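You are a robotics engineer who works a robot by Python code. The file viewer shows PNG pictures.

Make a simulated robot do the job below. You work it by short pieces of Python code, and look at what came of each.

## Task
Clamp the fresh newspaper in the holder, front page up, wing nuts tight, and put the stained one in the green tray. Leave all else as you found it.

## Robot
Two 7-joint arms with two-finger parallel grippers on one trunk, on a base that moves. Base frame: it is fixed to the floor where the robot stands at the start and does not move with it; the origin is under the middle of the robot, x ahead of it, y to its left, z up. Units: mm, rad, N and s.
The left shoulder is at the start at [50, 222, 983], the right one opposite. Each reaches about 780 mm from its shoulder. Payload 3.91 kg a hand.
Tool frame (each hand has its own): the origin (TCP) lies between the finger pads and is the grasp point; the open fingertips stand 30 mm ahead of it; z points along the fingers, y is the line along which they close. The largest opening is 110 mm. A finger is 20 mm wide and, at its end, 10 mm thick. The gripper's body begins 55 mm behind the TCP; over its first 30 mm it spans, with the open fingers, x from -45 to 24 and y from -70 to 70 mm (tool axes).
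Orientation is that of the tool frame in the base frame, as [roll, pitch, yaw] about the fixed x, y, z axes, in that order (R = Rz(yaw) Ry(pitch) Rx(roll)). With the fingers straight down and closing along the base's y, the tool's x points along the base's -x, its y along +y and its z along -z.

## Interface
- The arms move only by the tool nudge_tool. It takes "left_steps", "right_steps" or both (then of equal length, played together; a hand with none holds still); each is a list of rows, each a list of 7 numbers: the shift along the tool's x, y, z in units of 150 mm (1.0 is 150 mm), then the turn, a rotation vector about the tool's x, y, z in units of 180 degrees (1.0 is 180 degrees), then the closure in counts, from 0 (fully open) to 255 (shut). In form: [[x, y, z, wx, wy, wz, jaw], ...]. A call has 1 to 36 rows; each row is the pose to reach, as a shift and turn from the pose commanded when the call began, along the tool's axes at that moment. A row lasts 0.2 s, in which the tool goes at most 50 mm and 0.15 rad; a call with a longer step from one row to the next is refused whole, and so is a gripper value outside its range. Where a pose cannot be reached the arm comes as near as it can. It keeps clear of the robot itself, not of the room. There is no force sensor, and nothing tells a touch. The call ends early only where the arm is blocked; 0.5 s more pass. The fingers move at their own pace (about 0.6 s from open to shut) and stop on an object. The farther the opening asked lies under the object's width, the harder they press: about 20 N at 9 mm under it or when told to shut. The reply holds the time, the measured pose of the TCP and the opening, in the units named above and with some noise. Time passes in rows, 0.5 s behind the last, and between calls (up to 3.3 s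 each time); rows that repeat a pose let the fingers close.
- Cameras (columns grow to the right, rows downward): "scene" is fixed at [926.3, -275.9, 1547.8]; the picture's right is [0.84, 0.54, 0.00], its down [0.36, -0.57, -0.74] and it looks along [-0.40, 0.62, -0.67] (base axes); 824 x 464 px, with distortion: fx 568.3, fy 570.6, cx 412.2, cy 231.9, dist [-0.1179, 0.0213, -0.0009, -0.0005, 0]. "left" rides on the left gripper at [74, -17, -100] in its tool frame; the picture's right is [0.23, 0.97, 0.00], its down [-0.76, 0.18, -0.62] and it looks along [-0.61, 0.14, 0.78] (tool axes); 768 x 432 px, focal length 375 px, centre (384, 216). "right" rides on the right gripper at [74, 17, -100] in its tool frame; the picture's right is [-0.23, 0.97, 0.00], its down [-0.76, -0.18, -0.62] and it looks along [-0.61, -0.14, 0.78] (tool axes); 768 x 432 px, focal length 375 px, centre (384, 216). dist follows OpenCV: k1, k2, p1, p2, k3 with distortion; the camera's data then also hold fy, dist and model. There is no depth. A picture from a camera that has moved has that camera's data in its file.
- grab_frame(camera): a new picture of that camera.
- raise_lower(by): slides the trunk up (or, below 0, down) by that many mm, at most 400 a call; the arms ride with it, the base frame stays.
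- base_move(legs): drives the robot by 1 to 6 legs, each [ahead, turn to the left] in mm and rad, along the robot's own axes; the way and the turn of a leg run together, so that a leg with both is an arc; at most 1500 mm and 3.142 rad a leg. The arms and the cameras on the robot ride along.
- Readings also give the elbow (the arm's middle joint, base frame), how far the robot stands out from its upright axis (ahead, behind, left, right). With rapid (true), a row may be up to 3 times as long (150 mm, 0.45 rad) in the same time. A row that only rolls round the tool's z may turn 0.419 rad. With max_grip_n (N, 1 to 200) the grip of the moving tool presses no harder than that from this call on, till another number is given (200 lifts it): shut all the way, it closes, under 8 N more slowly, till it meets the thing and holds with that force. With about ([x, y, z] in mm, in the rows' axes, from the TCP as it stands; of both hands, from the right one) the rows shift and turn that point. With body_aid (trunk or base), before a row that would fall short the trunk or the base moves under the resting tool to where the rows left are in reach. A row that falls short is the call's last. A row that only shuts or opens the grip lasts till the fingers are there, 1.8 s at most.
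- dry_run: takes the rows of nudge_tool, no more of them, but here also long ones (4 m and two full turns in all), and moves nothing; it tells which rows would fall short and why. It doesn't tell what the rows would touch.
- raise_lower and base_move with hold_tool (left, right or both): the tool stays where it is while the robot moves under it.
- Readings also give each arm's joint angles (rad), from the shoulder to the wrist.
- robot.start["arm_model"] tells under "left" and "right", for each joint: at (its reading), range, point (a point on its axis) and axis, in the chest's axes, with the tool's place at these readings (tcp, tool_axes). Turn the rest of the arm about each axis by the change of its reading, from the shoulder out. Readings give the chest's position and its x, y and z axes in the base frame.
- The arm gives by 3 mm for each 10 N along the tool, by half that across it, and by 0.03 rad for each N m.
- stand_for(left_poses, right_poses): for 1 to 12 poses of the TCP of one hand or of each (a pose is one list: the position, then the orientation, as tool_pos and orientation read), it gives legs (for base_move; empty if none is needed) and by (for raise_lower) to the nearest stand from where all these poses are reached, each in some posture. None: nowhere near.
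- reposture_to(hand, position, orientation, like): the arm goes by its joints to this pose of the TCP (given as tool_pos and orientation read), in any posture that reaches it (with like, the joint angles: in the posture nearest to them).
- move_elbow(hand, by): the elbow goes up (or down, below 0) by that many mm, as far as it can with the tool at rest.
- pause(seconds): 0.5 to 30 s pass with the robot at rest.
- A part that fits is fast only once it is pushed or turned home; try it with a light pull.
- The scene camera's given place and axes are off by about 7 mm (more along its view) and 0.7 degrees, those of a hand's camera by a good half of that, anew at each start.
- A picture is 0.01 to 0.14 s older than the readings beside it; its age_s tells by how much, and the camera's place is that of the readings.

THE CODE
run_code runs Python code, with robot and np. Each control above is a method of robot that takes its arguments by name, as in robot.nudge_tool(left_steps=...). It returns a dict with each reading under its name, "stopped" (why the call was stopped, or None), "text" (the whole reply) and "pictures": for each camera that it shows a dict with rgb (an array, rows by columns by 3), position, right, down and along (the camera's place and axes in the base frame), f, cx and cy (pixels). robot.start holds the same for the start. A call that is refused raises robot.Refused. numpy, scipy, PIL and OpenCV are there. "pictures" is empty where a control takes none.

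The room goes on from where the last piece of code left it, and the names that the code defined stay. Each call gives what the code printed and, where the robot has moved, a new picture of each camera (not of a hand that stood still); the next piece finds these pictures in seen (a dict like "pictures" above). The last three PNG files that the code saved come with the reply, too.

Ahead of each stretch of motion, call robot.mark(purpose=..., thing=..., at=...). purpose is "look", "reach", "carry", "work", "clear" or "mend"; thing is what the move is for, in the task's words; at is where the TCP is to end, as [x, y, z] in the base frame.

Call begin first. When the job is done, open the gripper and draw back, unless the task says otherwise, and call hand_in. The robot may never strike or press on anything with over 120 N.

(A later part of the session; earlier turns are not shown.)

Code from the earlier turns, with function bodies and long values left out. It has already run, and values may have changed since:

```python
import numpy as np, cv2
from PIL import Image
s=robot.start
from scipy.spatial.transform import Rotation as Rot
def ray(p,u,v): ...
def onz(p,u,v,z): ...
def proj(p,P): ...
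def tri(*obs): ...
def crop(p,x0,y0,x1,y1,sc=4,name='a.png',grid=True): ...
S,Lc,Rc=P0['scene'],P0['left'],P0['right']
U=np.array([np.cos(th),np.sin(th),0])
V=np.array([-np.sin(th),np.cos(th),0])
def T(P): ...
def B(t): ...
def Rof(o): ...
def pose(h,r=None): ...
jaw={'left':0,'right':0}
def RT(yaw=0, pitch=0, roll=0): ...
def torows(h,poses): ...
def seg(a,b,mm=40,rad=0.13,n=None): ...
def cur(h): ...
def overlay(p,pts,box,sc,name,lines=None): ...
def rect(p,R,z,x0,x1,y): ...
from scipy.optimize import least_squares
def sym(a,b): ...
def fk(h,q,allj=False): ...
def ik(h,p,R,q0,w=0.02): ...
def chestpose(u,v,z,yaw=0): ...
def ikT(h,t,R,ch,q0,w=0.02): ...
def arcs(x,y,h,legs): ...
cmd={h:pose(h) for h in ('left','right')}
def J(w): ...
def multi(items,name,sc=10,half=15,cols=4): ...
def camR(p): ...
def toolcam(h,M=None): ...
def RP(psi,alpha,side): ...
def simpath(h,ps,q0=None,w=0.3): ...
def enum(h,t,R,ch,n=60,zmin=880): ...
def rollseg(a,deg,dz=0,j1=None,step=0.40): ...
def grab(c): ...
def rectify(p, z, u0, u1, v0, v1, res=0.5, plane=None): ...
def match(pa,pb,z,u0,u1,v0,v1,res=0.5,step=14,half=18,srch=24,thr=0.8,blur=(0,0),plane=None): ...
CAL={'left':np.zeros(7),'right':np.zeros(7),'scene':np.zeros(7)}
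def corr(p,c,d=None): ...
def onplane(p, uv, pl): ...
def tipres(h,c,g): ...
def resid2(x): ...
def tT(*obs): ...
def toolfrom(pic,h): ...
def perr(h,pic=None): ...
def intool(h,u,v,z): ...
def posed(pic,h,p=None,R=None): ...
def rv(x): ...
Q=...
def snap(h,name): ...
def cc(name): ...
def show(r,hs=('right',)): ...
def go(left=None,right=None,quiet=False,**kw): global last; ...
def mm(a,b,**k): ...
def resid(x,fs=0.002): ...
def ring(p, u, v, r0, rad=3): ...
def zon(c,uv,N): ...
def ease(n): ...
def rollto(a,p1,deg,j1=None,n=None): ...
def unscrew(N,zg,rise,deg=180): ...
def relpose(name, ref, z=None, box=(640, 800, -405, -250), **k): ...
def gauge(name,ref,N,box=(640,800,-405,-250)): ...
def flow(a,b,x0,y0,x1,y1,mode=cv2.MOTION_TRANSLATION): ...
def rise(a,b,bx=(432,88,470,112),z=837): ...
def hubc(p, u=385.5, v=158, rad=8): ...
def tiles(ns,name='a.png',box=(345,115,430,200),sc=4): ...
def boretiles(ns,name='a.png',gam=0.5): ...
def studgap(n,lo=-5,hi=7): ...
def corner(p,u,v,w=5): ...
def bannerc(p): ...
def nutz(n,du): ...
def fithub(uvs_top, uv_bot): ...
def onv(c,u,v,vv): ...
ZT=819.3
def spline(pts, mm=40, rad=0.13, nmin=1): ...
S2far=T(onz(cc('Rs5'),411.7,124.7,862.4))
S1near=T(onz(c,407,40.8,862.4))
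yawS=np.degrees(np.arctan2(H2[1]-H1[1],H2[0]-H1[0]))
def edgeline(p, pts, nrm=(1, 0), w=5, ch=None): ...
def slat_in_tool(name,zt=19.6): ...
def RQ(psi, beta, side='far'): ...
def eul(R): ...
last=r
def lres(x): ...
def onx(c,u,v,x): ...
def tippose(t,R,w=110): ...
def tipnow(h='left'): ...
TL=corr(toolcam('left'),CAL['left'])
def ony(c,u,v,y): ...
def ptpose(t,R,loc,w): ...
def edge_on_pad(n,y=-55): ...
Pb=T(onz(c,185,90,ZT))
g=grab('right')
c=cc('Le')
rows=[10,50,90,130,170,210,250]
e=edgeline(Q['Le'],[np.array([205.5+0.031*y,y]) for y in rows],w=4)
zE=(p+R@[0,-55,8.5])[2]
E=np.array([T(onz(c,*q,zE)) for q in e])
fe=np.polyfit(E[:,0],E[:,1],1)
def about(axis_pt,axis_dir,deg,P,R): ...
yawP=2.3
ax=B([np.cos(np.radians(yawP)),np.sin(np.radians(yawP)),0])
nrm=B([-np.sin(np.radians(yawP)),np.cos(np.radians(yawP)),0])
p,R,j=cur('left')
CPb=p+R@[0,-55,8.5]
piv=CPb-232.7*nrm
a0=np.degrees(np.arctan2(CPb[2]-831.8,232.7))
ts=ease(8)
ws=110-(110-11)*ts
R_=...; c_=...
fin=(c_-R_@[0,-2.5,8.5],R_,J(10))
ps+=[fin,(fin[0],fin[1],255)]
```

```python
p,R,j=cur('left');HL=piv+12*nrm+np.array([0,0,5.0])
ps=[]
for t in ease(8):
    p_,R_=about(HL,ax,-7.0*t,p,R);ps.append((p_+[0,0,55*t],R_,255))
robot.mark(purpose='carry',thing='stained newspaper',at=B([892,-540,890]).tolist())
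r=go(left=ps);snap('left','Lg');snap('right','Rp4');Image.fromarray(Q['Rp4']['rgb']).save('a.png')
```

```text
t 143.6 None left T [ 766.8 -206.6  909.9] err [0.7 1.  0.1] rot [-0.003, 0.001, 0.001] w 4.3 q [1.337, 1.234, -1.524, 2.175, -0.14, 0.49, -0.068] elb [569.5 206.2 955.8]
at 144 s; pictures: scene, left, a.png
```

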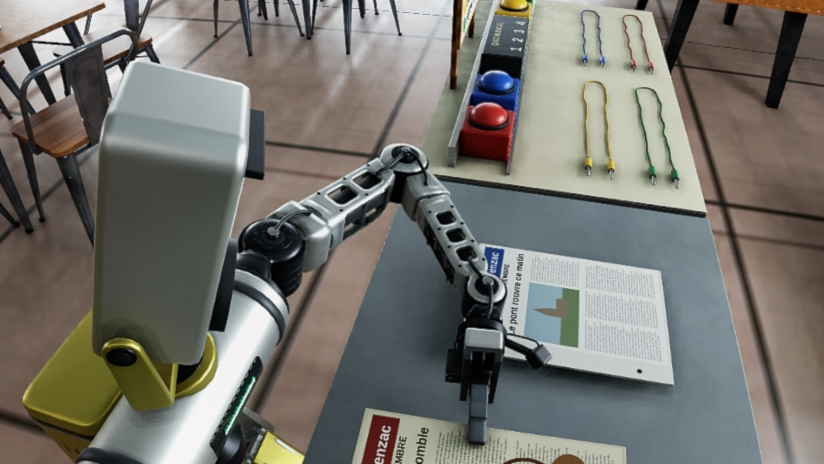

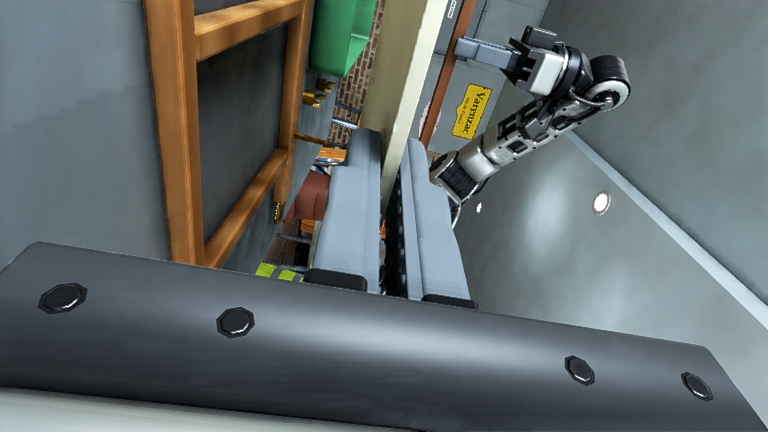

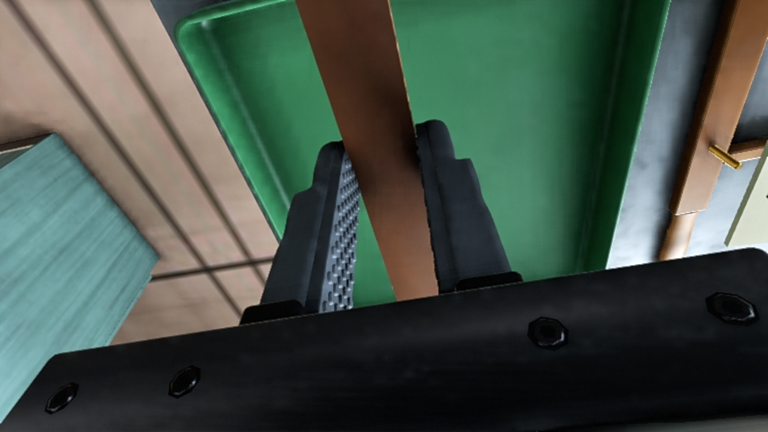

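```python
SF=T(onz(cc('Rp4'),739,165,862.4))-T(onz(cc('Rp'),749,162,862.4))+S2far;print('far stud now',SF)
# droop: spine edge seen by the left camera
def onzt(c,u,v,z): return onz(c,u,v,z)
e=edgeline(Q['Lg'],[np.array([q]) [0] for q in ([385,15],[376,50],[366,100])],w=8,ch=0);print(e,[onz(TL,*q,245).round(1).tolist() for q in e])
# paper corners in the tool frame, from the level pose at the pinch
Rl=R_=about(piv,ax,-11.5,fin[0],fin[1]);pl_,Rl=Rl
ctr=B([SF[0],SF[1],834.3])-110*ax
cor=lambda a,b:ctr+a*ax+b*nrm
PAP=np.array([Rl.T@(cor(a,b)-pl_) for a,b in ((-161,-15),(161,-15),(161,221),(-161,221))]);print(PAP)
p,R=pose('left');print('scene check',proj(S,[p+R@k for k in PAP[2:]]),'seen (626,447),(365.5,408.5)')
c=cc('Rp4');print('right cam check',proj(c,[p+R@PAP[1]]))
print('tray',[T(onz(c,*q,859))[:2].round(0).tolist() for q in [(180,30),(230,4),(283,248),(671,0),(607,266),(365,307)]])
```

```text
far stud now [ 904.3 -427.9  862.4]
[[377.7  15. ]
 [369.2  50. ]
 [363.4 100. ]] [[7.6, -7.0, 245.0], [-20.2, -8.1, 245.0], [-64.3, -4.3, 245.0]]
[[-157.1   -0.5  232.5]
 [ 164.3    0.8  253.3]
 [ 179.5    0.7   17.8]
 [-141.9   -0.6   -3. ]]
scene check [[616.4 442.1]
 [358.4 403.1]] seen (626,447),(365.5,408.5)
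right cam check [[723.7 247.5]]
tray [[737.0, -789.0], [730.0, -754.0], [919.0, -794.0], [777.0, -506.0], [1000.0, -505.0], [1015.0, -741.0]]
at 144 s; pictures: none, as the robot has not moved
```

```python
R0t=Rot.from_euler('z',np.radians(-yawP)).as_matrix()@Rl
SPN=(PAP[0]+PAP[1])/2+[0,-2.5,0]
def spinepose(u,v,z,al,j=255):
    R=Rot.from_rotvec(np.radians(al)*U).as_matrix()@R0t;return (B([u,v,z])-R@SPN,R,j)
W=[cur('left'),spinepose(840,-540,915,5.5),spinepose(910,-740,910,7),spinepose(917,-781,875,14),spinepose(917,-783,835,20.5),spinepose(917,-783,825,21)]
ps=spline(W,mm=36,rad=0.07)
for p,R,j in ps:
    low=min((p+R@np.array(k))[2] for k in [(24,-61,-55),(-24,-61,-55),(0,-61,-100)])
    print(T(p),'spine',T(p+R@SPN),'body low',round(low))
print(robot.dry_run(left_steps=torows('left',ps))['text'])
# release path, for the test of reach
def relpath(a):
    p,R,j=a;sp=p+R@SPN;E=p+R@np.array([0,-2.5,8.5]);out=[]
    for t in ease(8):
        E_,_=about(sp,U,-13.5*t,E,R);R_=Rot.from_rotvec(np.radians(24*t)*U).as_matrix()@R;w=5+35*min(1,t*1.0+0.12)
        out.append((E_-R_@np.array([0,-w/2,8.5]),R_,J(min(40,w+5))))
    return out
ps2=relpath(ps[-1])
for p,R,j in ps2:
    w=110*(1-j/255);print(T(p),round(w),'edge',T(p+R@[0,-w/2,8.5]),'tip',T(p+R@[0,-w/2-9.5,27]),'back',T(p+R@[0,-w/2-14.5,0]),T(p+R@[0,-w/2-14.5,-40]),'body',T(p+R@[0,-61,-55]))
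print(robot.dry_run(left_steps=torows('left',ps+ps2))['text'])
```

```text
[ 775.6 -221.3  916.4] spine [ 802.9 -461.7  894.2] body low 860
[ 793.8 -249.4  929.1] spine [ 818.1 -490.   905.7] body low 873
[ 810.5 -278.5  938.3] spine [ 831.8 -519.3  913.5] body low 883
[ 825.2 -308.8  940.8] spine [ 844.4 -549.6  914.8] body low 885
[ 839.3 -341.4  941.2] spine [ 858.5 -582.   914.2] body low 886
[ 852.9 -375.5  941.5] spine [ 872.2 -616.1  913.4] body low 887
[ 865.6 -410.2  941.8] spine [ 884.8 -650.6  912.6] body low 887
[ 876.7 -444.2  941.9] spine [ 895.9 -684.5  911.7] body low 888
[ 885.6 -476.4  942. ] spine [ 904.8 -716.6  910.8] body low 888
[ 891.9 -506.1  941.9] spine [ 911.1 -745.7  906.5] body low 889
[ 896.7 -535.8  938.8] spine [ 915.9 -772.5  887.3] body low 890
[ 897.8 -550.2  934. ] spine [ 917.  -782.8  866.6] body low 890
[ 897.8 -555.9  925.9] spine [ 917.  -783.4  842.9] body low 886
[ 897.8 -557.8  914.1] spine [ 917. -783.  825.] body low 876
every row is in reach
[ 897.8 -557.9  913.7] 17 edge [ 898.3 -562.5  902.8] tip [ 899.5 -575.8  886.9] back [ 897.7 -549.1  892.7] [ 895.1 -512.2  908.1] body [ 894.  -483.7  878.7]
[ 897.8 -556.9  908.9] 22 edge [ 898.3 -559.8  895.4] tip [ 899.5 -572.2  878.7] back [ 897.7 -545.8  886.1] [ 895.1 -509.9  903.7] body [ 894.  -480.8  878.3]
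[ 897.8 -556.5  903.7] 27 edge [ 898.3 -557.3  887.9] tip [ 899.5 -568.7  870.6] back [ 897.7 -542.8  879.5] [ 895.1 -508.1  899.2] body [ 894.  -478.7  877.8]
[ 897.8 -556.7  898.3] 32 edge [ 898.3 -555.1  880.4] tip [ 899.5 -565.4  862.4] back [ 897.7 -540.1  872.9] [ 895.1 -506.7  894.7] body [ 894.  -477.4  877.1]
[ 897.8 -557.3  892.7] 37 edge [ 898.3 -553.2  872.9] tip [ 899.5 -562.4  854.2] back [ 897.7 -537.8  866.2] [ 895.1 -505.7  890. ] body [ 894.  -476.9  876.2]
[ 897.8 -558.4  886.7] 40 edge [ 898.3 -552.1  865.9] tip [ 899.5 -560.2  846.8] back [ 897.7 -536.3  860.2] [ 895.1 -505.6  885.8] body [ 894.  -477.2  875.1]
[ 897.8 -559.4  879.8] 40 edge [ 898.3 -551.8  859.4] tip [ 899.5 -558.8  839.8] back [ 897.7 -535.7  854.7] [ 895.1 -506.7  882.1] body [ 894.1 -477.6  873. ]
[ 897.8 -559.5  875.6] 40 edge [ 898.3 -551.3  855.5] tip [ 899.5 -557.6  835.7] back [ 897.7 -535.1  851.3] [ 895.1 -506.8  879.5] body [ 894.1 -477.5  871.4]
every row is in reach
at 144 s; pictures: scene
```

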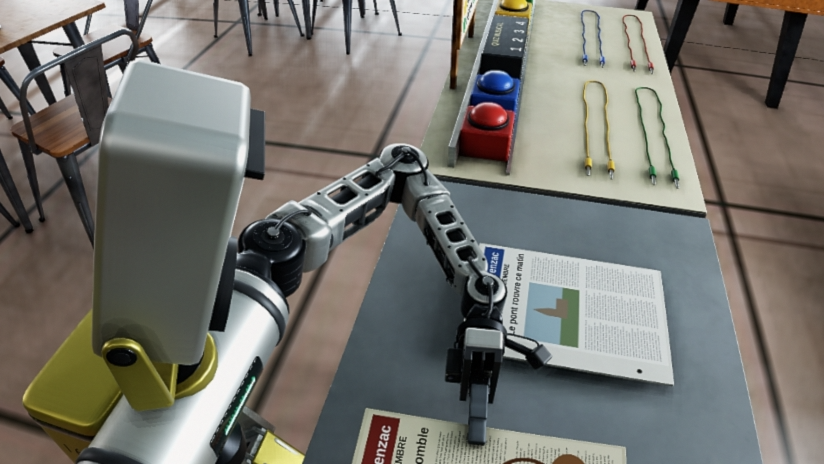

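```python
c=cc('Rp4');fl=[T(onz(c,*q,823))[:2].round(0).tolist() for q in [(203,35),(250,150),(282,215),(630,10),(592,235)]];print('floor edges',fl)
c=cc('R2');print([T(onz(c,*q,823))[:2].round(0).tolist() for q in [(135,130),(0,58)]])
vs=max(-783,max(f[1] for f in fl[:3])+5);print(vs)
W=[cur('left'),spinepose(840,-540,915,5.5),spinepose(912,-738,910,7),spinepose(919,vs+2,875,14),spinepose(919,vs,836,20.5),spinepose(919,vs,826,21)]
ps=spline(W,mm=32,rad=0.06)
r=go(left=ps);snap('left','Lh');snap('right','Rp5');Image.fromarray(Q['Rp5']['rgb']).save('a.png')
```

```text
floor edges [[747.0, -795.0], [837.0, -800.0], [908.0, -799.0], [789.0, -508.0], [993.0, -504.0]]
[[1065.0, -786.0], [925.0, -795.0]]
-783
t 147.3 None left T [ 900.4 -556.3  913.6] err [ 0.7  1.5 -1.5] rot [0.003, 0.003, 0.003] w 4.3 q [1.73, -0.162, -1.874, 0.934, -0.18, 0.461, 0.367] elb [ 736.3 -138.3 1021.4]
at 147 s; pictures: scene, left, a.png
```

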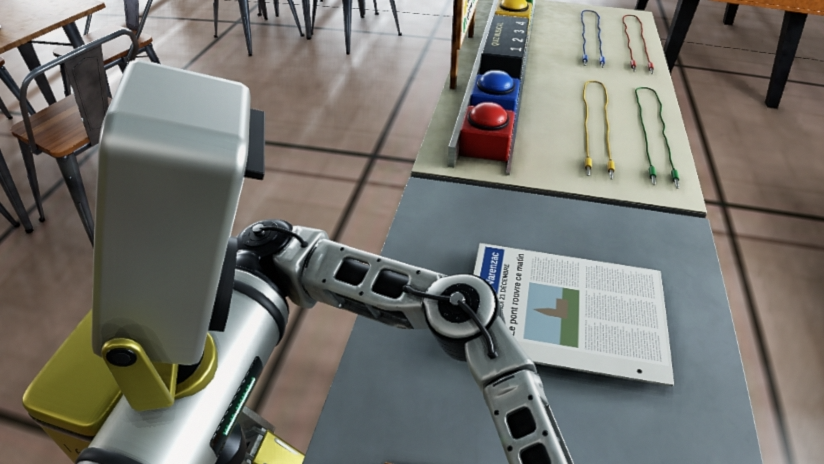

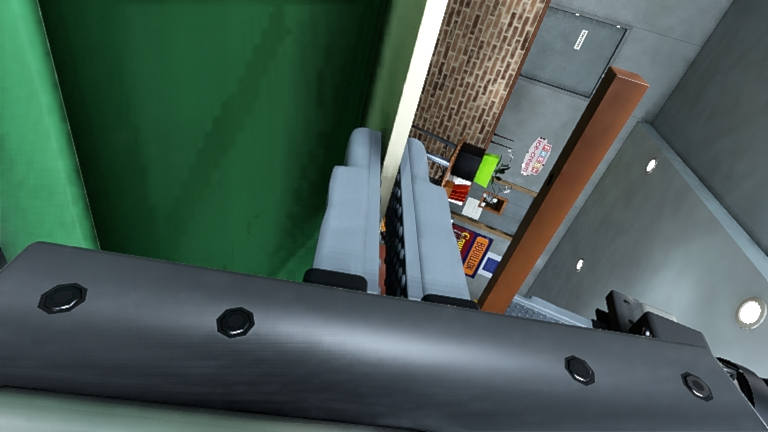

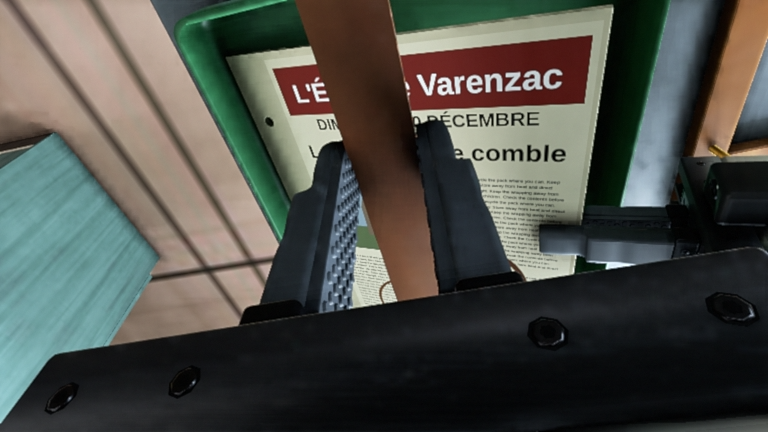

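```python
c=cc('Rp5');print('spine corner',T(onz(c,227,57,827)),'free corner',T(onz(c,613,5,913)))
ps2=relpath(cur('left'));p,R,j=ps2[-1]
ps2=ps2[:-1]+[(p+B([0,1,-2]),R,j),(p+B([0,6,-7]),R,j)]
p=p+B([0,8,-7]);ps2+=[(p-R@[0,0,6],R,j),(p-R@[0,0,16],R,j),(p-R@[0,0,32],R,j),(p-R@[0,0,55]+[0,0,5],R,j)]
print(robot.dry_run(left_steps=torows('left',ps2))['text'])
robot.mark(purpose='clear',thing='stained newspaper',at=ps2[-1][0].tolist())
r=go(left=ps2);snap('left','Li');snap('right','Rp6');Image.fromarray(Q['Rp6']['rgb']).save('a.png')
```

```text
spine corner [ 762.8 -783.1  827. ] free corner [ 759.2 -564.3  913. ]
every row is in reach
t 150.3 None left T [ 897.2 -514.7  915. ] err [ 0.9 -2.   1.5] rot [0.001, -0.0, 0.003] w 40.2 q [1.962, -0.202, -2.051, 0.918, -0.414, 0.744, 0.764] elb [ 715.3 -148.7 1087.9]
at 150 s; pictures: scene, left, a.png
```

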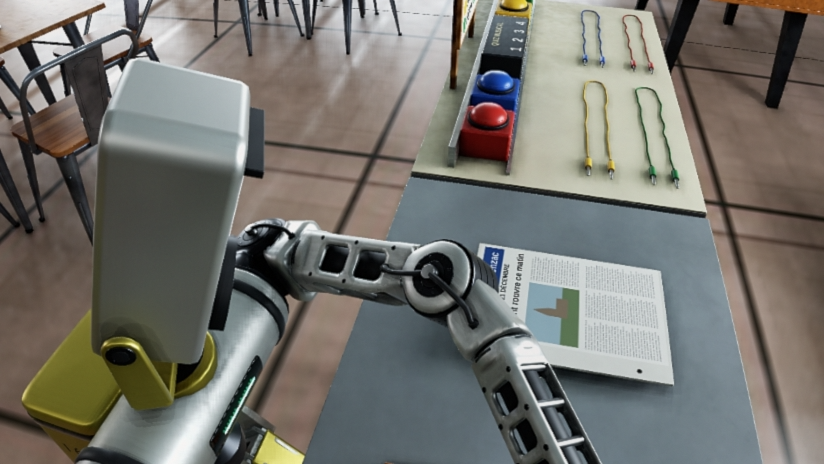

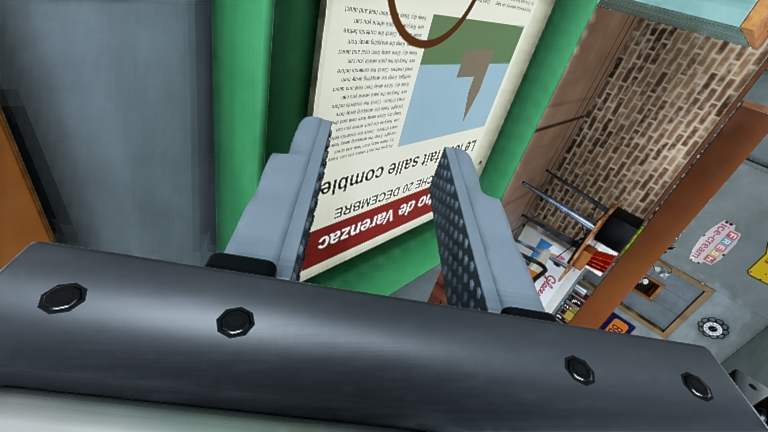

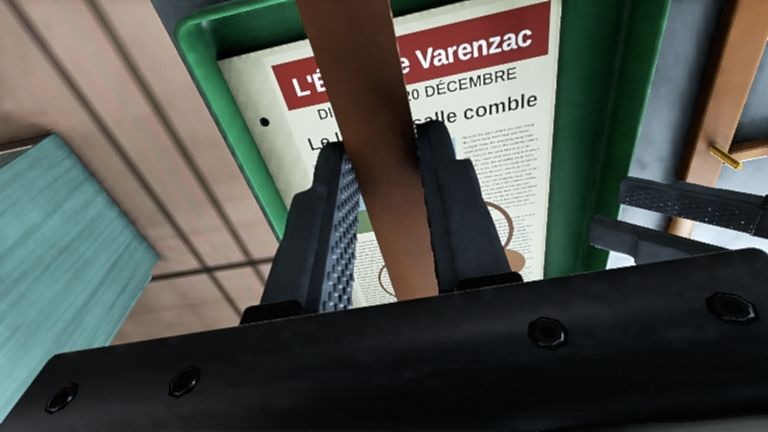

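```python
c=cc('L2')
for z in (843,846,849):
    P=[T(onz(c,*q,z)) for q in [(292.5,39.5),(281.5,246.5),(590.5,34.5),(456,299),(268.5,275)]];print(z,P,np.linalg.norm(P[0]-P[1]))
# scene camera: calibrate on things measured by the hand cameras
zf=846;P3s=[onz(c,*q,zf) for q in [(292.5,39.5),(281.5,246.5),(590.5,34.5),(456,299),(268.5,275)]];UVs=[(492,346),(639,370.7),(480,242.3),(660.5,270.5),(673.2,384)]
pL,RL=pose('left',s);pR,RR=pose('right',s)
P3s+=[onz(cc('L0'),602,117,ZT)];UVs+=[(411,178)]
f=lambda x:np.r_[((proj(corr(S,np.r_[x,0]),np.array(P3s))-np.array(UVs))/0.8).ravel(),x/[5,5,9,.01,.01,.01]]
os_=least_squares(f,np.zeros(6),loss='soft_l1');CAL['scene']=np.r_[os_.x,0];print(np.round(os_.x,4).tolist(),os_.fun[:12])
SC=corr(S,CAL['scene'])
print('red box foot',[T(onz(SC,*q,ZT+6)) for q in [(460,155),(506,161),(448,166),(508,174)]])
print('box top',onv(SC,462,129,T(onz(SC,460,155,ZT+6))[1]),'dome',onv(SC,489,103,T(onz(SC,460,155,ZT+6))[1]+40))
print('plugs',[T(onz(SC,*q,ZT+8)) for q in [(588,175),(611,178)]])
CH=(np.array(last['chest position']),np.array(last['chest axes']).T)
q0=[1.55,1.3,-1.7,1.1,0,1.4,0]
for nm,t,R in (('look',(828,228,935),RP(-71,14,'far')),('pre',(830,222,890),RP(-71,7,'far')),('grip',(843,185,890),RP(-71,9,'far')),('place',(756,-208,882),RP(-69,11.5,'far'))):
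    q,ep,er,el,wr=ikT('left',t,R,CH,q0);print(nm,np.round(q,2).tolist(),round(ep,1),round(er,3),el,wr)
```

```text
843 [array([771.4, -38.3, 843. ]), array([992.4, -37.7, 843. ]), array([720.8, 182.9, 843. ]), array([1038.3,  183.6,  843. ]), array([1043.,  -51.,  843.])] 220.98655197638573
846 [array([770.5, -37.8, 846. ]), array([989.4, -37.1, 846. ]), array([720.5, 181.3, 846. ]), array([1034.8,  182. ,  846. ]), array([1039.5,  -50.4,  846. ])] 218.84226712897382
849 [array([769.7, -37.2, 849. ]), array([986.4, -36.6, 849. ]), array([720.2, 179.7, 849. ]), array([1031.4,  180.3,  849. ]), array([1036. ,  -49.7,  849. ])] 216.69798228156182
[3.7876, -2.1404, 6.7619, 0.0021, -0.0145, -0.0051] [ 0.3 -1.  -0.1 -0.   1.2  1.  -1.5  0.4  0.6 -0.  -1.  -0.4]
red box foot [array([631.7, 475.7, 825.3]), array([734.3, 476.5, 825.3]), array([613.6, 428.5, 825.3]), array([743.9, 429.5, 825.3])]
box top [632.8 475.7 892.6] dome [682.1 515.7 940.2]
plugs [array([912.4, 463.7, 827.3]), array([961.3, 464.7, 827.3])]
look [1.63, 1.33, -1.7, 0.68, -0.18, 1.84, -0.18] 0.0 0.0 [545.1 216.9 986.7] [766.2 402.3 978.5]
pre [1.42, 1.29, -1.71, 0.62, 0.03, 1.86, -0.29] 0.0 0.0 [555.6 212.4 965.2] [768.2 400.3 912. ]
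grip [1.48, 1.36, -1.72, 0.88, -0.03, 1.66, -0.27] 0.0 0.0 [536.4 219.6 972.9] [781.2 362.4 918.2]
place [1.54, 1.3, -1.83, 2.39, -0.17, 0.06, -0.13] 0.0 0.0 [552.7 214.  975.9] [688.1 -34.1 917.4]
at 150 s; pictures: none, as the robot has not moved
```

```python
mask=np.zeros((432,768),np.uint8)
cv2.fillPoly(mask,[np.array([(294,0),(392,0),(414,122),(445,118),(472,160),(512,272),(524,283),(755,246),(768,250),(768,432),(0,432),(0,410),(50,352),(240,325),(258,300),(290,195),(318,145),(343,140)])],255)
dist=cv2.distanceTransform(255-mask,cv2.DIST_L2,3)
def camat(h,p,R): return corr(posed({'f':375.1,'cx':384.,'cy':216.},h,p,R),CAL[h])
SN=S1near+(SF-S2far)+[0,-3,0]
for t,pit in (((712,-500,1010),0),((712,-520,1010),0),((700,-500,985),0),((715,-510,985),5),((720,-520,960),8),((730,-530,990),4)):
    R=RT(yawS,pit);c=camat('right',B(t),R);q=proj(c,[B(SN),B(SF),B(SN+[0,0,20]),B(SF+[0,0,20])])
    qq,ep,er,el,wr=ikT('right',t,R,CH,last['right_joint angles'])
    print(t,pit,q.round(0).tolist(),[round(float(dist[int(np.clip(y,0,431)),int(np.clip(x,0,767))])) for x,y in q],np.round(qq,2).tolist(),round(ep,1))
```

```text
(712, -500, 1010) 0 [[490.0, -17.0], [505.0, 259.0], [498.0, -12.0], [511.0, 276.0]] [93, 0, 101, 0] [2.36, 0.92, -1.73, 1.99, -0.93, 1.81, -2.08] 0.0
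(712, -520, 1010) 0 [[527.0, -26.0], [528.0, 256.0], [539.0, -21.0], [535.0, 273.0]] [129, 20, 140, 9] [2.37, 0.98, -1.73, 1.99, -0.95, 1.84, -2.13] 0.0
(700, -500, 985) 0 [[501.0, 16.0], [512.0, 289.0], [511.0, 25.0], [519.0, 308.0]] [100, 0, 109, 0] [2.34, 0.97, -1.74, 2.1, -0.96, 1.76, -2.04] 0.0
(715, -510, 985) 5 [[524.0, -47.0], [519.0, 253.0], [537.0, -39.0], [526.0, 272.0]] [125, 12, 138, 8] [2.33, 1.0, -1.72, 2.1, -1.05, 1.74, -2.08] 0.0
(720, -520, 960) 8 [[571.0, -71.0], [537.0, 258.0], [593.0, -60.0], [546.0, 279.0]] [168, 22, 186, 1] [2.28, 1.07, -1.74, 2.18, -1.15, 1.69, -2.08] 0.0
(730, -530, 990) 4 [[568.0, -95.0], [544.0, 238.0], [586.0, -91.0], [552.0, 257.0]] [165, 40, 181, 21] [2.31, 1.02, -1.73, 2.03, -1.07, 1.79, -2.17] 0.0
at 150 s; pictures: none, as the robot has not moved
```

```python
bm=np.pad(255-mask,1);dist=cv2.distanceTransform(bm,cv2.DIST_L2,3)[1:-1,1:-1]
pts=np.array([B(SN+d) for d in ([0,0,0],[0,0,15],[0,0,-25])]+[B(SF+d) for d in ([0,0,0],[0,0,15],[0,0,-25])])
for yaw in (-20,-30,-45,-60,-90,20):
  for z in (960,990):
    best=(0,)
    for u in range(690,900,10):
        for v in range(-560,-360,10):
            q=proj(camat('right',B([u,v,z]),RT(yaw,0)),pts)
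            if (q<0).any() or (q[:,0]>767).any() or (q[:,1]>431).any(): continue
            m=min(dist[int(y),int(x)] for x,y in q)
            if m>best[0]:best=(float(m),u,v,q[[0,3]].round(0).tolist())
    print(yaw,z,best)
```

```text
-20 960 (0,)
-20 990 (5.189300060272217, 700, -460, [[407.0, 18.0], [552.0, 259.0]])
-30 960 (3.2792999744415283, 740, -420, [[277.0, 24.0], [533.0, 261.0]])
-30 990 (10.919300079345703, 690, -460, [[410.0, 30.0], [598.0, 242.0]])
-45 960 (34.79430389404297, 760, -410, [[222.0, 51.0], [556.0, 225.0]])
-45 990 (42.97500228881836, 750, -400, [[252.0, 62.0], [540.0, 213.0]])
-60 960 (69.71507263183594, 770, -410, [[209.0, 88.0], [589.0, 181.0]])
-60 990 (68.76007080078125, 770, -400, [[227.0, 86.0], [561.0, 168.0]])
-90 960 (83.69597625732422, 820, -390, [[193.0, 207.0], [554.0, 121.0]])
-90 990 (79.85482788085938, 820, -390, [[210.0, 180.0], [536.0, 100.0]])
20 960 (0,)
20 990 (0,)
at 150 s; pictures: none, as the robot has not moved
```

```python
p,R,j=cur('left')
W=[cur('left'),(B([880,-440,965]),RQ(-84,36),J(40)),(B([845,-230,975]),RQ(-80,24),J(70)),(B([825,20,962]),RP(-73,16,'far'),J(110)),(B([826,226,938]),RP(-71,13,'far'),J(110))]
pl=spline(W,mm=43)
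pr=spline([cur('right'),(B([770,-540,1000]),RT(-25,0),jaw['right']),(B([765,-410,980]),RT(-55,0),jaw['right'])],mm=35,rad=0.115)
print(len(pl),len(pr));pr=[cur('right')]*(len(pl)-len(pr))+pr
for (p,R,j),(p2,_,_) in zip(pl,pr):
    w=110*(1-j/255);print(T(p),'low',round(min((p+R@np.array(k))[2] for k in [(0,-w/2-10,30),(0,-w/2-15,-55),(0,-61,-55)])),T(p2))
print(robot.dry_run(left_steps=torows('left',pl),right_steps=torows('right',pr))['text'])
```

```text
19 10
[ 892.4 -496.6  929.2] low 887 [ 775. -670. 1010.]
[ 884.7 -462.9  956.8] low 915 [ 775. -670. 1010.]
[ 877.3 -426.4  966.4] low 924 [ 775. -670. 1010.]
[ 869.6 -386.7  969.8] low 925 [ 775. -670. 1010.]
[ 861.9 -344.8  972.3] low 925 [ 775. -670. 1010.]
[ 854.7 -301.7  974. ] low 925 [ 775. -670. 1010.]
[ 848.4 -258.5  974.8] low 923 [ 775. -670. 1010.]
[ 843.5 -216.2  974.9] low 921 [ 775. -670. 1010.]
[ 838.8 -174.2  974. ] low 917 [ 775. -670. 1010.]
[ 834.2 -132.   972.3] low 912 [ 774.4 -654.  1009.2]
[830.2 -89.8 969.8] low 907 [ 773.2 -622.4 1007.2]
[827.1 -47.6 967. ] low 901 [ 772.  -591.6 1004.9]
[825.3  -5.4 963.9] low 895 [ 770.8 -561.6 1002.2]
[825.   36.7 960.7] low 890 [ 769.7 -532.5  999.2]
[825.   78.8 956.8] low 887 [ 768.6 -504.1  995.8]
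[825.1 120.9 952.1] low 882 [ 767.5 -476.3  991.8]
[825.3 163.  946.8] low 877 [ 766.5 -449.2  987.4]
[825.7 205.  941. ] low 871 [ 765.5 -422.9  982.5]
[826. 226. 938.] low 868 [ 765. -410.  980.]
every row is in reach
at 150 s; pictures: scene
```

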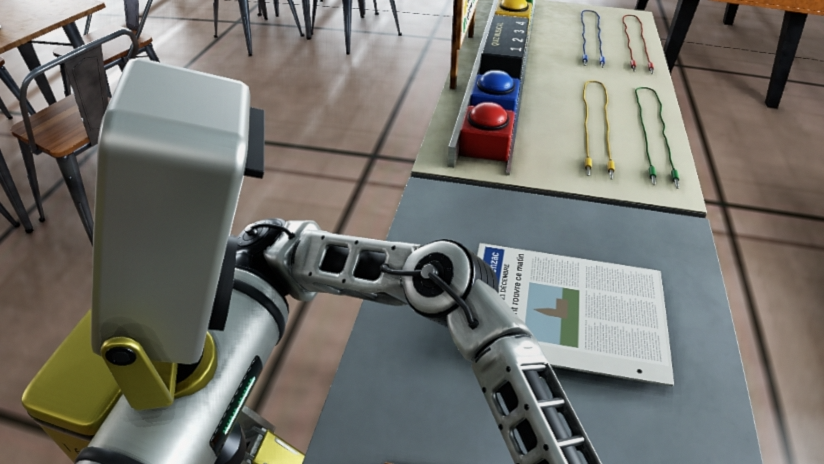

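```python
robot.mark(purpose='reach',thing='fresh newspaper',at=B([838,190,890]).tolist())
r=go(left=pl,right=pr);snap('left','Lj');snap('right','Rq')
crop(Q['Lj'],150,0,330,290,4,'a.png')
```

```text
t 154.6 None left T [825.7 225.7 939.4] err [-0.3 -0.3  1.4] rot [-0.006, -0.001, 0.006] w 109.9 q [1.862, 1.328, -2.068, 0.705, -0.033, 1.829, -0.225] elb [542.6 218.  999.5]
t 154.6 None right T [ 767.6 -409.7  979.4] err [ 2.6  0.3 -0.6] rot [0.004, 0.001, -0.001] w 23.2 q [2.292, 0.585, -1.826, 1.808, -0.958, 1.604, -1.056] elb [ 629.9 -662.2 1150. ]
at 155 s; pictures: scene, right, left, a.png
```

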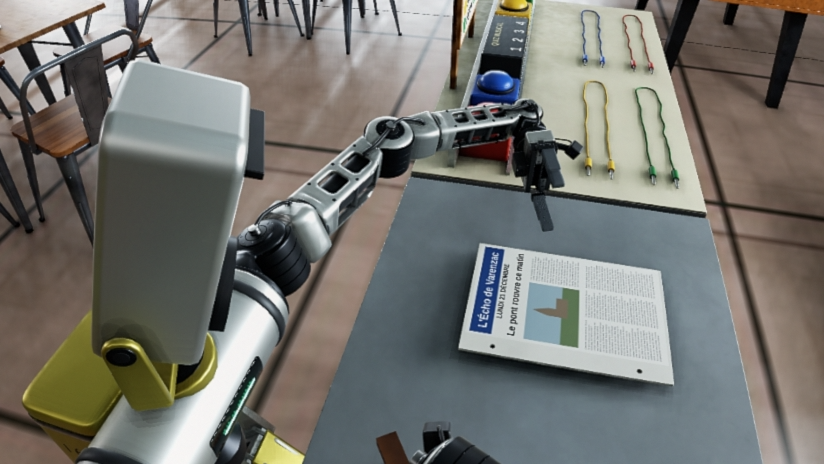

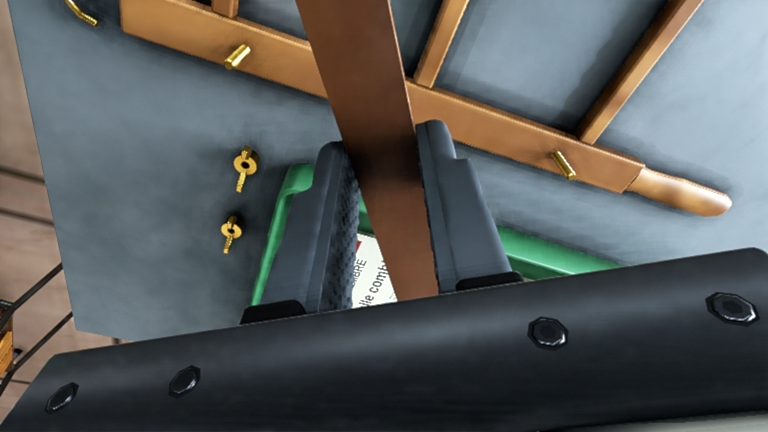

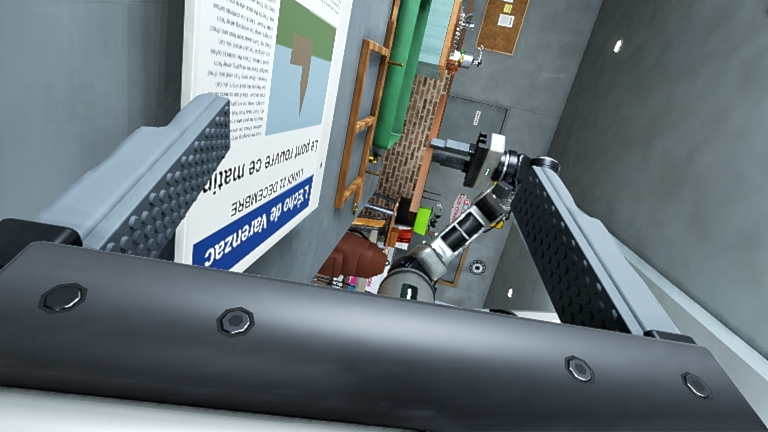

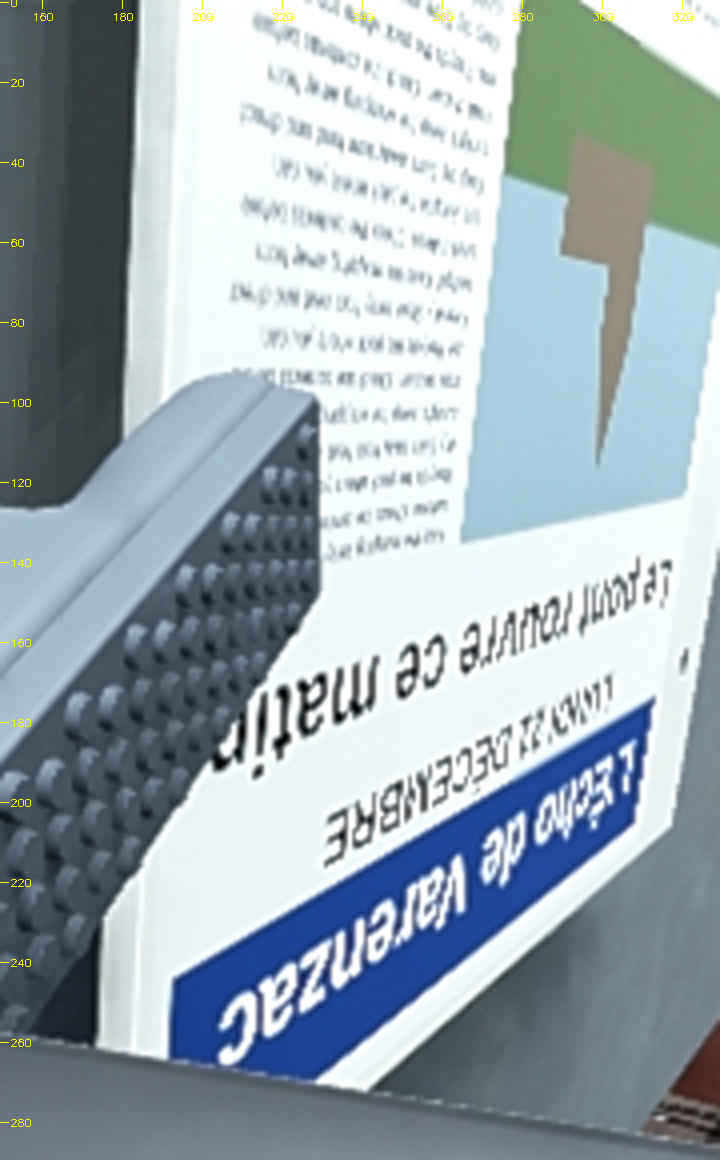

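```python
M=match(cc('L2'),cc('Lj'),844.5,725,900,-20,175,step=10,half=24,blur=(1.0,0),thr=0.8)
PT=np.array([tT((cc('L2'),*m[0]),(cc('Lj'),*m[1]))[0] for m in M]);print(len(M),np.median(PT,0),np.percentile(PT[:,2],[10,25,50,75,90]))
A=np.c_[np.ones(len(PT)),PT[:,0]-800,PT[:,1]-80];print(np.round(np.linalg.lstsq(A,PT[:,2],rcond=None)[0],4).tolist())
ZF=float(np.median(PT[:,2]));c=cc('Lj')
for xb,xt,y in ((183.6,193,10),(181.6,190.5,70),(173.8,182,250)):
    Pt=T(onz(c,xt,y,ZF));print(Pt,onv(c,xb,y,Pt[1]))
print('hole',T(onz(c,320.5,164.5,ZF)),T(onz(cc('L2'),292.5,39.5,ZF)),T(onz(cc('L2'),281.5,246.5,ZF)))
multi([(Q['Rq'],234,60),(Q['Rq'],566,168)],'a.png',sc=14,half=22,cols=2)
```

```text
153 [776.4  82.1 845. ] [844.7 844.8 845.  845.1 845.2]
[845.0768, 0.0037, 0.0037]
[871.6 183.8 845. ] [870.8 183.8 841. ]
[848.8 183.6 845. ] [848.  183.6 841. ]
[765.  183.7 845. ] [763.8 183.7 840.7]
hole [771.5 -35.1 845. ] [770.8 -37.9 845. ] [990.4 -37.3 845. ]
at 155 s; pictures: a.png
```

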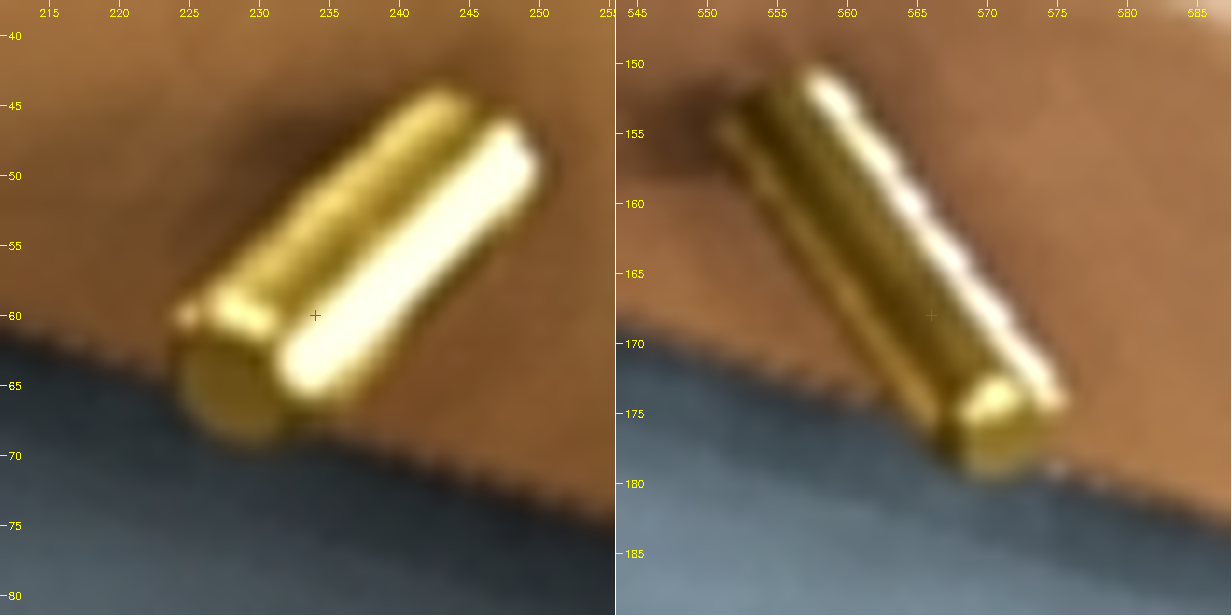

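```python
c=cc('Rq');SN=T(onz(c,228.8,64.5,862.4));SF=T(onz(c,571,176.6,862.4));print('studs',SN,SF,np.linalg.norm(SF-SN),np.degrees(np.arctan2(*(SF-SN)[[1,0]])))
print('feet',T(onz(c,244.5,49,831.8)),T(onz(c,555.5,154,831.8)))
PS2=-71
a=tippose([836,195,833],RP(PS2,7.5,'far'))
pl=spline([cur('left'),tippose([834,201,848],RP(PS2,9.5,'far')),a],mm=12)
print(robot.dry_run(left_steps=torows('left',pl))['text'])
r=go(left=pl);snap('left','Lk');print(tipnow())
im=Q['Lk']['rgb'];crop((255*(im/255.)**0.6).astype(np.uint8),150,0,330,290,4,'a.png')
```

```text
studs [ 687.  -436.1  862.4] [ 905.3 -424.8  862.4] 218.534918620692 2.9759930539292694
feet [ 686.6 -436.5  831.8] [ 906.2 -424.9  831.8]
every row is in reach
t 156.1 None left T [825.8 216.5 890.9] err [-0.6  1.1 -0.3] rot [-0.004, -0.004, -0.001] w 109.9 q [1.649, 1.319, -2.068, 0.726, 0.143, 1.812, -0.342] elb [549.2 214.9 981. ]
[835.3 195.8 832.9]
at 156 s; pictures: scene, left, a.png
```

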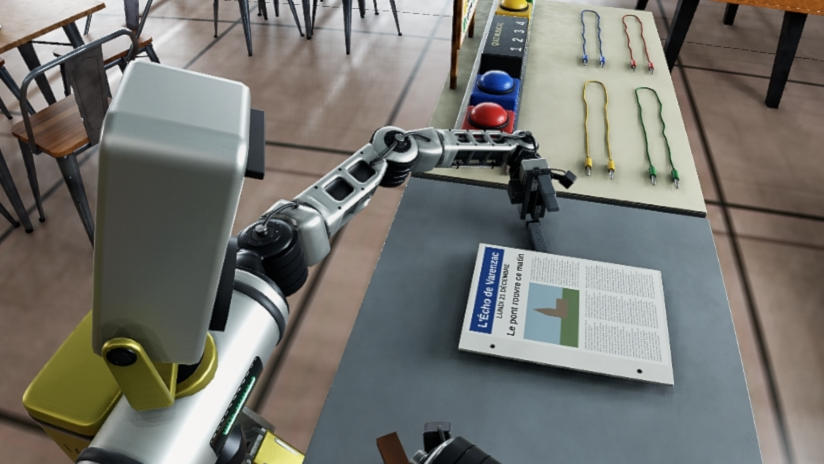

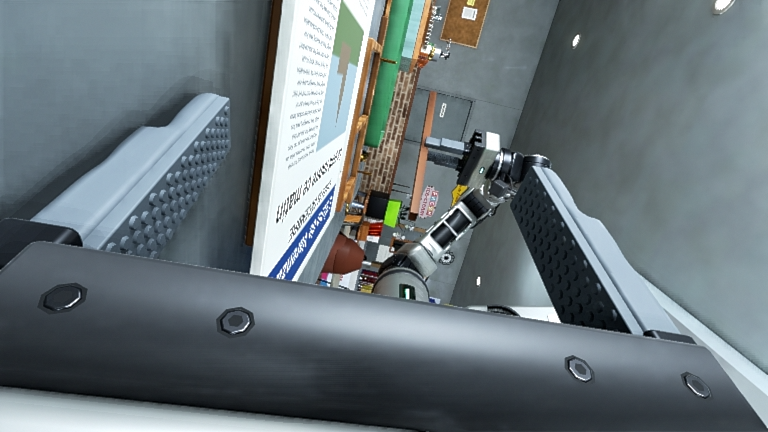

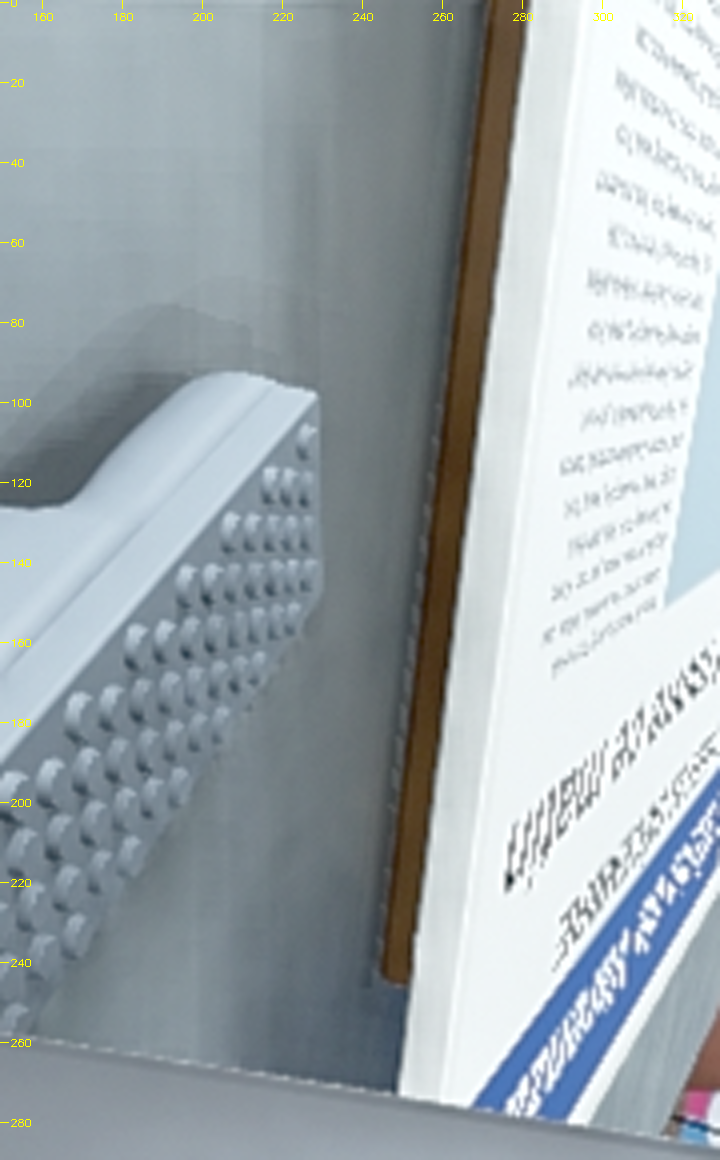

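```python
c=cc('Lk');print('block foot',[T(onz(c,*q,ZT)) for q in [(270.5,5),(257,120),(244.5,243)]]);print('edge',[onv(c,*q,183.3) for q in [(280.5,10),(266,125),(250.5,260)]],[onv(c,*q,183.3) for q in [(295,10),(262,260)]])
a=tippose([847.5,160.3,833],RP(PS2,7.5,'far'))
r=go(left=spline([cur('left'),a],mm=10));snap('left','Ll');print(tipnow())
c=cc('Ll');e=edgeline(Q['Ll'],proj(c,[B([u,183.3,840.5]) for u in (870,850,820,800)]),w=5);print([T(onz(c,*q,840.5)) for q in e])
```

```text
block foot [array([883.1, 133.3, 819.3]), array([829.3, 134.1, 819.3]), array([758.2, 132.2, 819.3])]
edge [array([876.3, 183.3, 840.9]), array([835.9, 183.3, 840.7]), array([777.1, 183.3, 841. ])] [array([877.4, 183.3, 846. ]), array([778.4, 183.3, 845.9])]
t 157.4 None left T [839.5 179.6 891.7] err [ 1.6 -1.2  0.5] rot [-0.003, -0.003, 0.002] w 109.9 q [1.702, 1.37, -2.04, 0.939, 0.084, 1.646, -0.312] elb [531.3 223.  982.8]
[849.1 159.  833.6]
[array([870. , 183.2, 840.5]), array([850. , 183.4, 840.5]), array([820. , 183.3, 840.5]), array([798.6, 180.8, 840.5])]
at 157 s; pictures: scene, left
```

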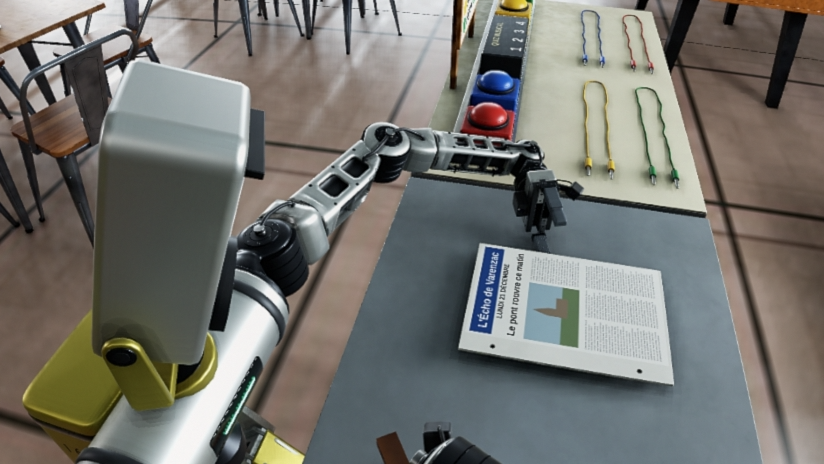

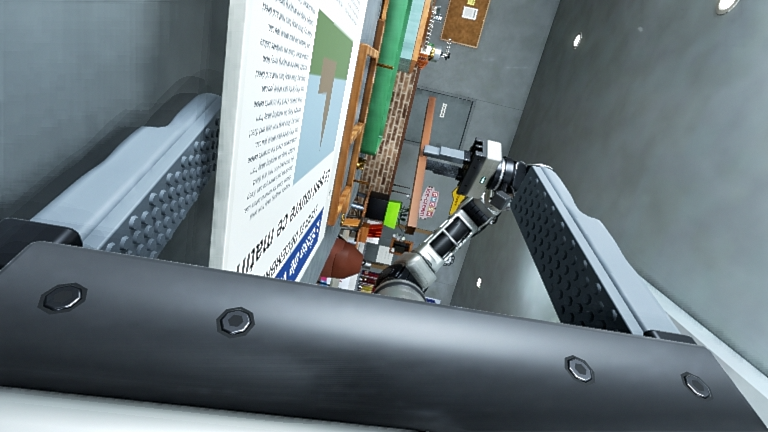

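```python
p,R,j=cur('left');p=p-R@[0,0,3.0]
err=pose('left')[0]-cmd['left'][0]
zc=7.3   # tool z of the paper's edge on the finger's middle line
CPb=p+R@[0,-55,zc];print(T(CPb),T(CPb+err))
ps=[(p,R,j)];ts=ease(8);ws=110-(110-11)*ts;z0=CPb[2]
for t,w,wj in zip(ts,ws,np.r_[110,ws[:-1]]):
    z=z0+(881.5-z0)*t;h=max(0,z-840.5);dv=-(186-np.sqrt(186**2-h*h))
    c_=CPb+dv*V;c_[2]=z;R_=RP(PS2,7.5+1.5*t,'far');ps.append((c_-R_@[0,-w/2,zc],R_,J(wj)))
fin2=(c_-R_@[0,-2.5,zc],R_,J(10));ps+=[fin2,(fin2[0],fin2[1],255)]
robot.mark(purpose='work',thing='fresh newspaper',at=fin2[0].tolist())
r=go(left=ps);snap('left','Lm')
```

```text
[839.3 183.9 836.1] [840.9 182.8 836.6]
t 160.0 None left T [837.9 185.3 883.1] err [ 1.  -0.5 -1.9] rot [0.002, -0.002, -0.001] w 4.5 q [1.684, 1.363, -2.039, 0.913, 0.063, 1.653, -0.333] elb [536.1 220.6 982.3]
at 160 s; pictures: scene, left
```

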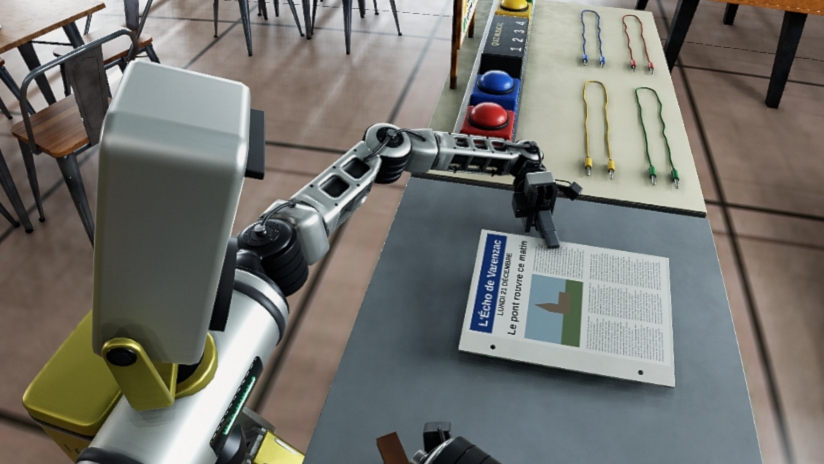

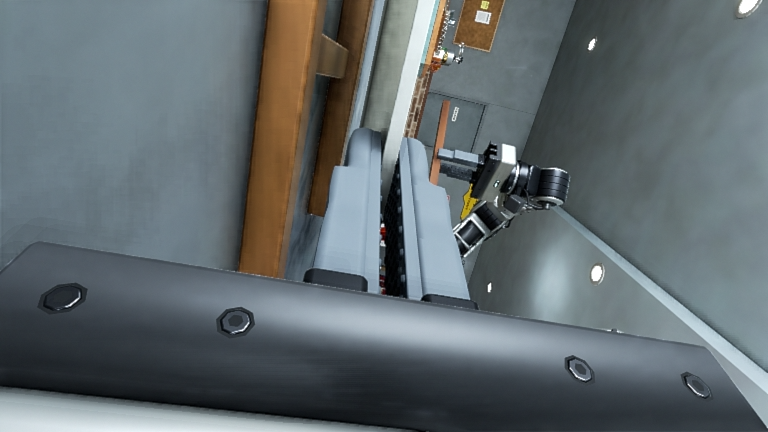

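```python
snapS=seen['scene'];SCm=corr(snapS,CAL['scene'])
pm,Rm=pose('left');Rlev=RP(PS2,0,'far')
Etool=np.array([0,0,zc]);HT=np.array([Etool+Rlev.T@B([u-840.9,v-183.3,0]) for u,v in ((771.0,-37.3),(990.8,-37.0))]);print(HT)
print('scene pred',proj(SCm,[pm+Rm@(k+[0,2.5,0]) for k in HT]))
def blob(p,u,v,r=6):
    g=p['rgb'].astype(float).mean(2);x0,y0=int(round(u))-r,int(round(v))-r;w=g[y0:y0+2*r+1,x0:x0+2*r+1]
    bg=np.percentile(w,80);m=np.clip(bg*0.85-w,0,None);yy,xx=np.mgrid[:2*r+1,:2*r+1];return np.array([x0+(m*xx).sum()/m.sum(),y0+(m*yy).sum()/m.sum()])
print('scene seen',blob(snapS,492,346,5),blob(snapS,640,372,5),'before',blob(S,492,346,5),blob(S,639,371,5))
def holepose(HT,A,Bq,al,j=255):
    # tool pose that puts the two hole centres (mid-plane) on the line A-B, paper tilted by al about it
    A,Bq=B(A),B(Bq);ex=(Bq-A)/np.linalg.norm(Bq-A);ey=np.cross([0,0,1],ex);ey/=np.linalg.norm(ey);ez=np.cross(ex,ey)
    Wd=Rot.from_rotvec(np.radians(al)*ex).as_matrix()@np.array([ex,ey,ez]).T
    tx=(HT[1]-HT[0]);tx/=np.linalg.norm(tx);mid=HT.mean(0);ty=Etool-mid;ty-=tx*(ty@tx);ty/=np.linalg.norm(ty);tz=np.cross(tx,ty)
    R=Wd@np.array([tx,ty,tz]);return ((A+Bq)/2-R@mid,R,j)
up=lambda P,z,dv=0:np.array([P[0],P[1]+dv,z])
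hov=holepose(HT,up(SN,883),up(SF,883),8.5);print(T(hov[0]))
p,R,j=cur('left')
W=[cur('left'),(p+B([-3,-20,26]),RP(PS2,7,'far'),255),(B([800,0,922]),RP(PS2+1.5,7.5,'far'),255),holepose(HT,up(SN,887,30),up(SF,887,30),8),hov]
pl=spline(W,mm=32)
print(robot.dry_run(left_steps=torows('left',pl))['text'])
robot.mark(purpose='carry',thing='fresh newspaper',at=holepose(HT,up(SN,838),up(SF,838),11.3)[0].tolist())
r=go(left=pl);snap('left','Ln');snap('right','Rr');Image.fromarray(Q['Rr']['rgb']).save('a.png')
```

```text
[[-137.9    0.   193.1]
 [  70.     0.   264.4]]
scene pred [[491.9 344.7]
 [639.8 370.9]]
scene seen [492.3 346.6] [640.1 372.1] before [492.1 345.9] [639.  370.8]
[ 742.4 -208.   916.6]
every row is in reach
t 164.0 None left T [ 743.6 -209.   915.5] err [ 1.1 -1.  -1.1] rot [0.001, 0.001, -0.002] w 4.5 q [1.686, 1.346, -1.883, 2.471, 0.009, 0.028, -0.201] elb [541.2 221.6 986.7]
at 164 s; pictures: scene, left, a.png
```

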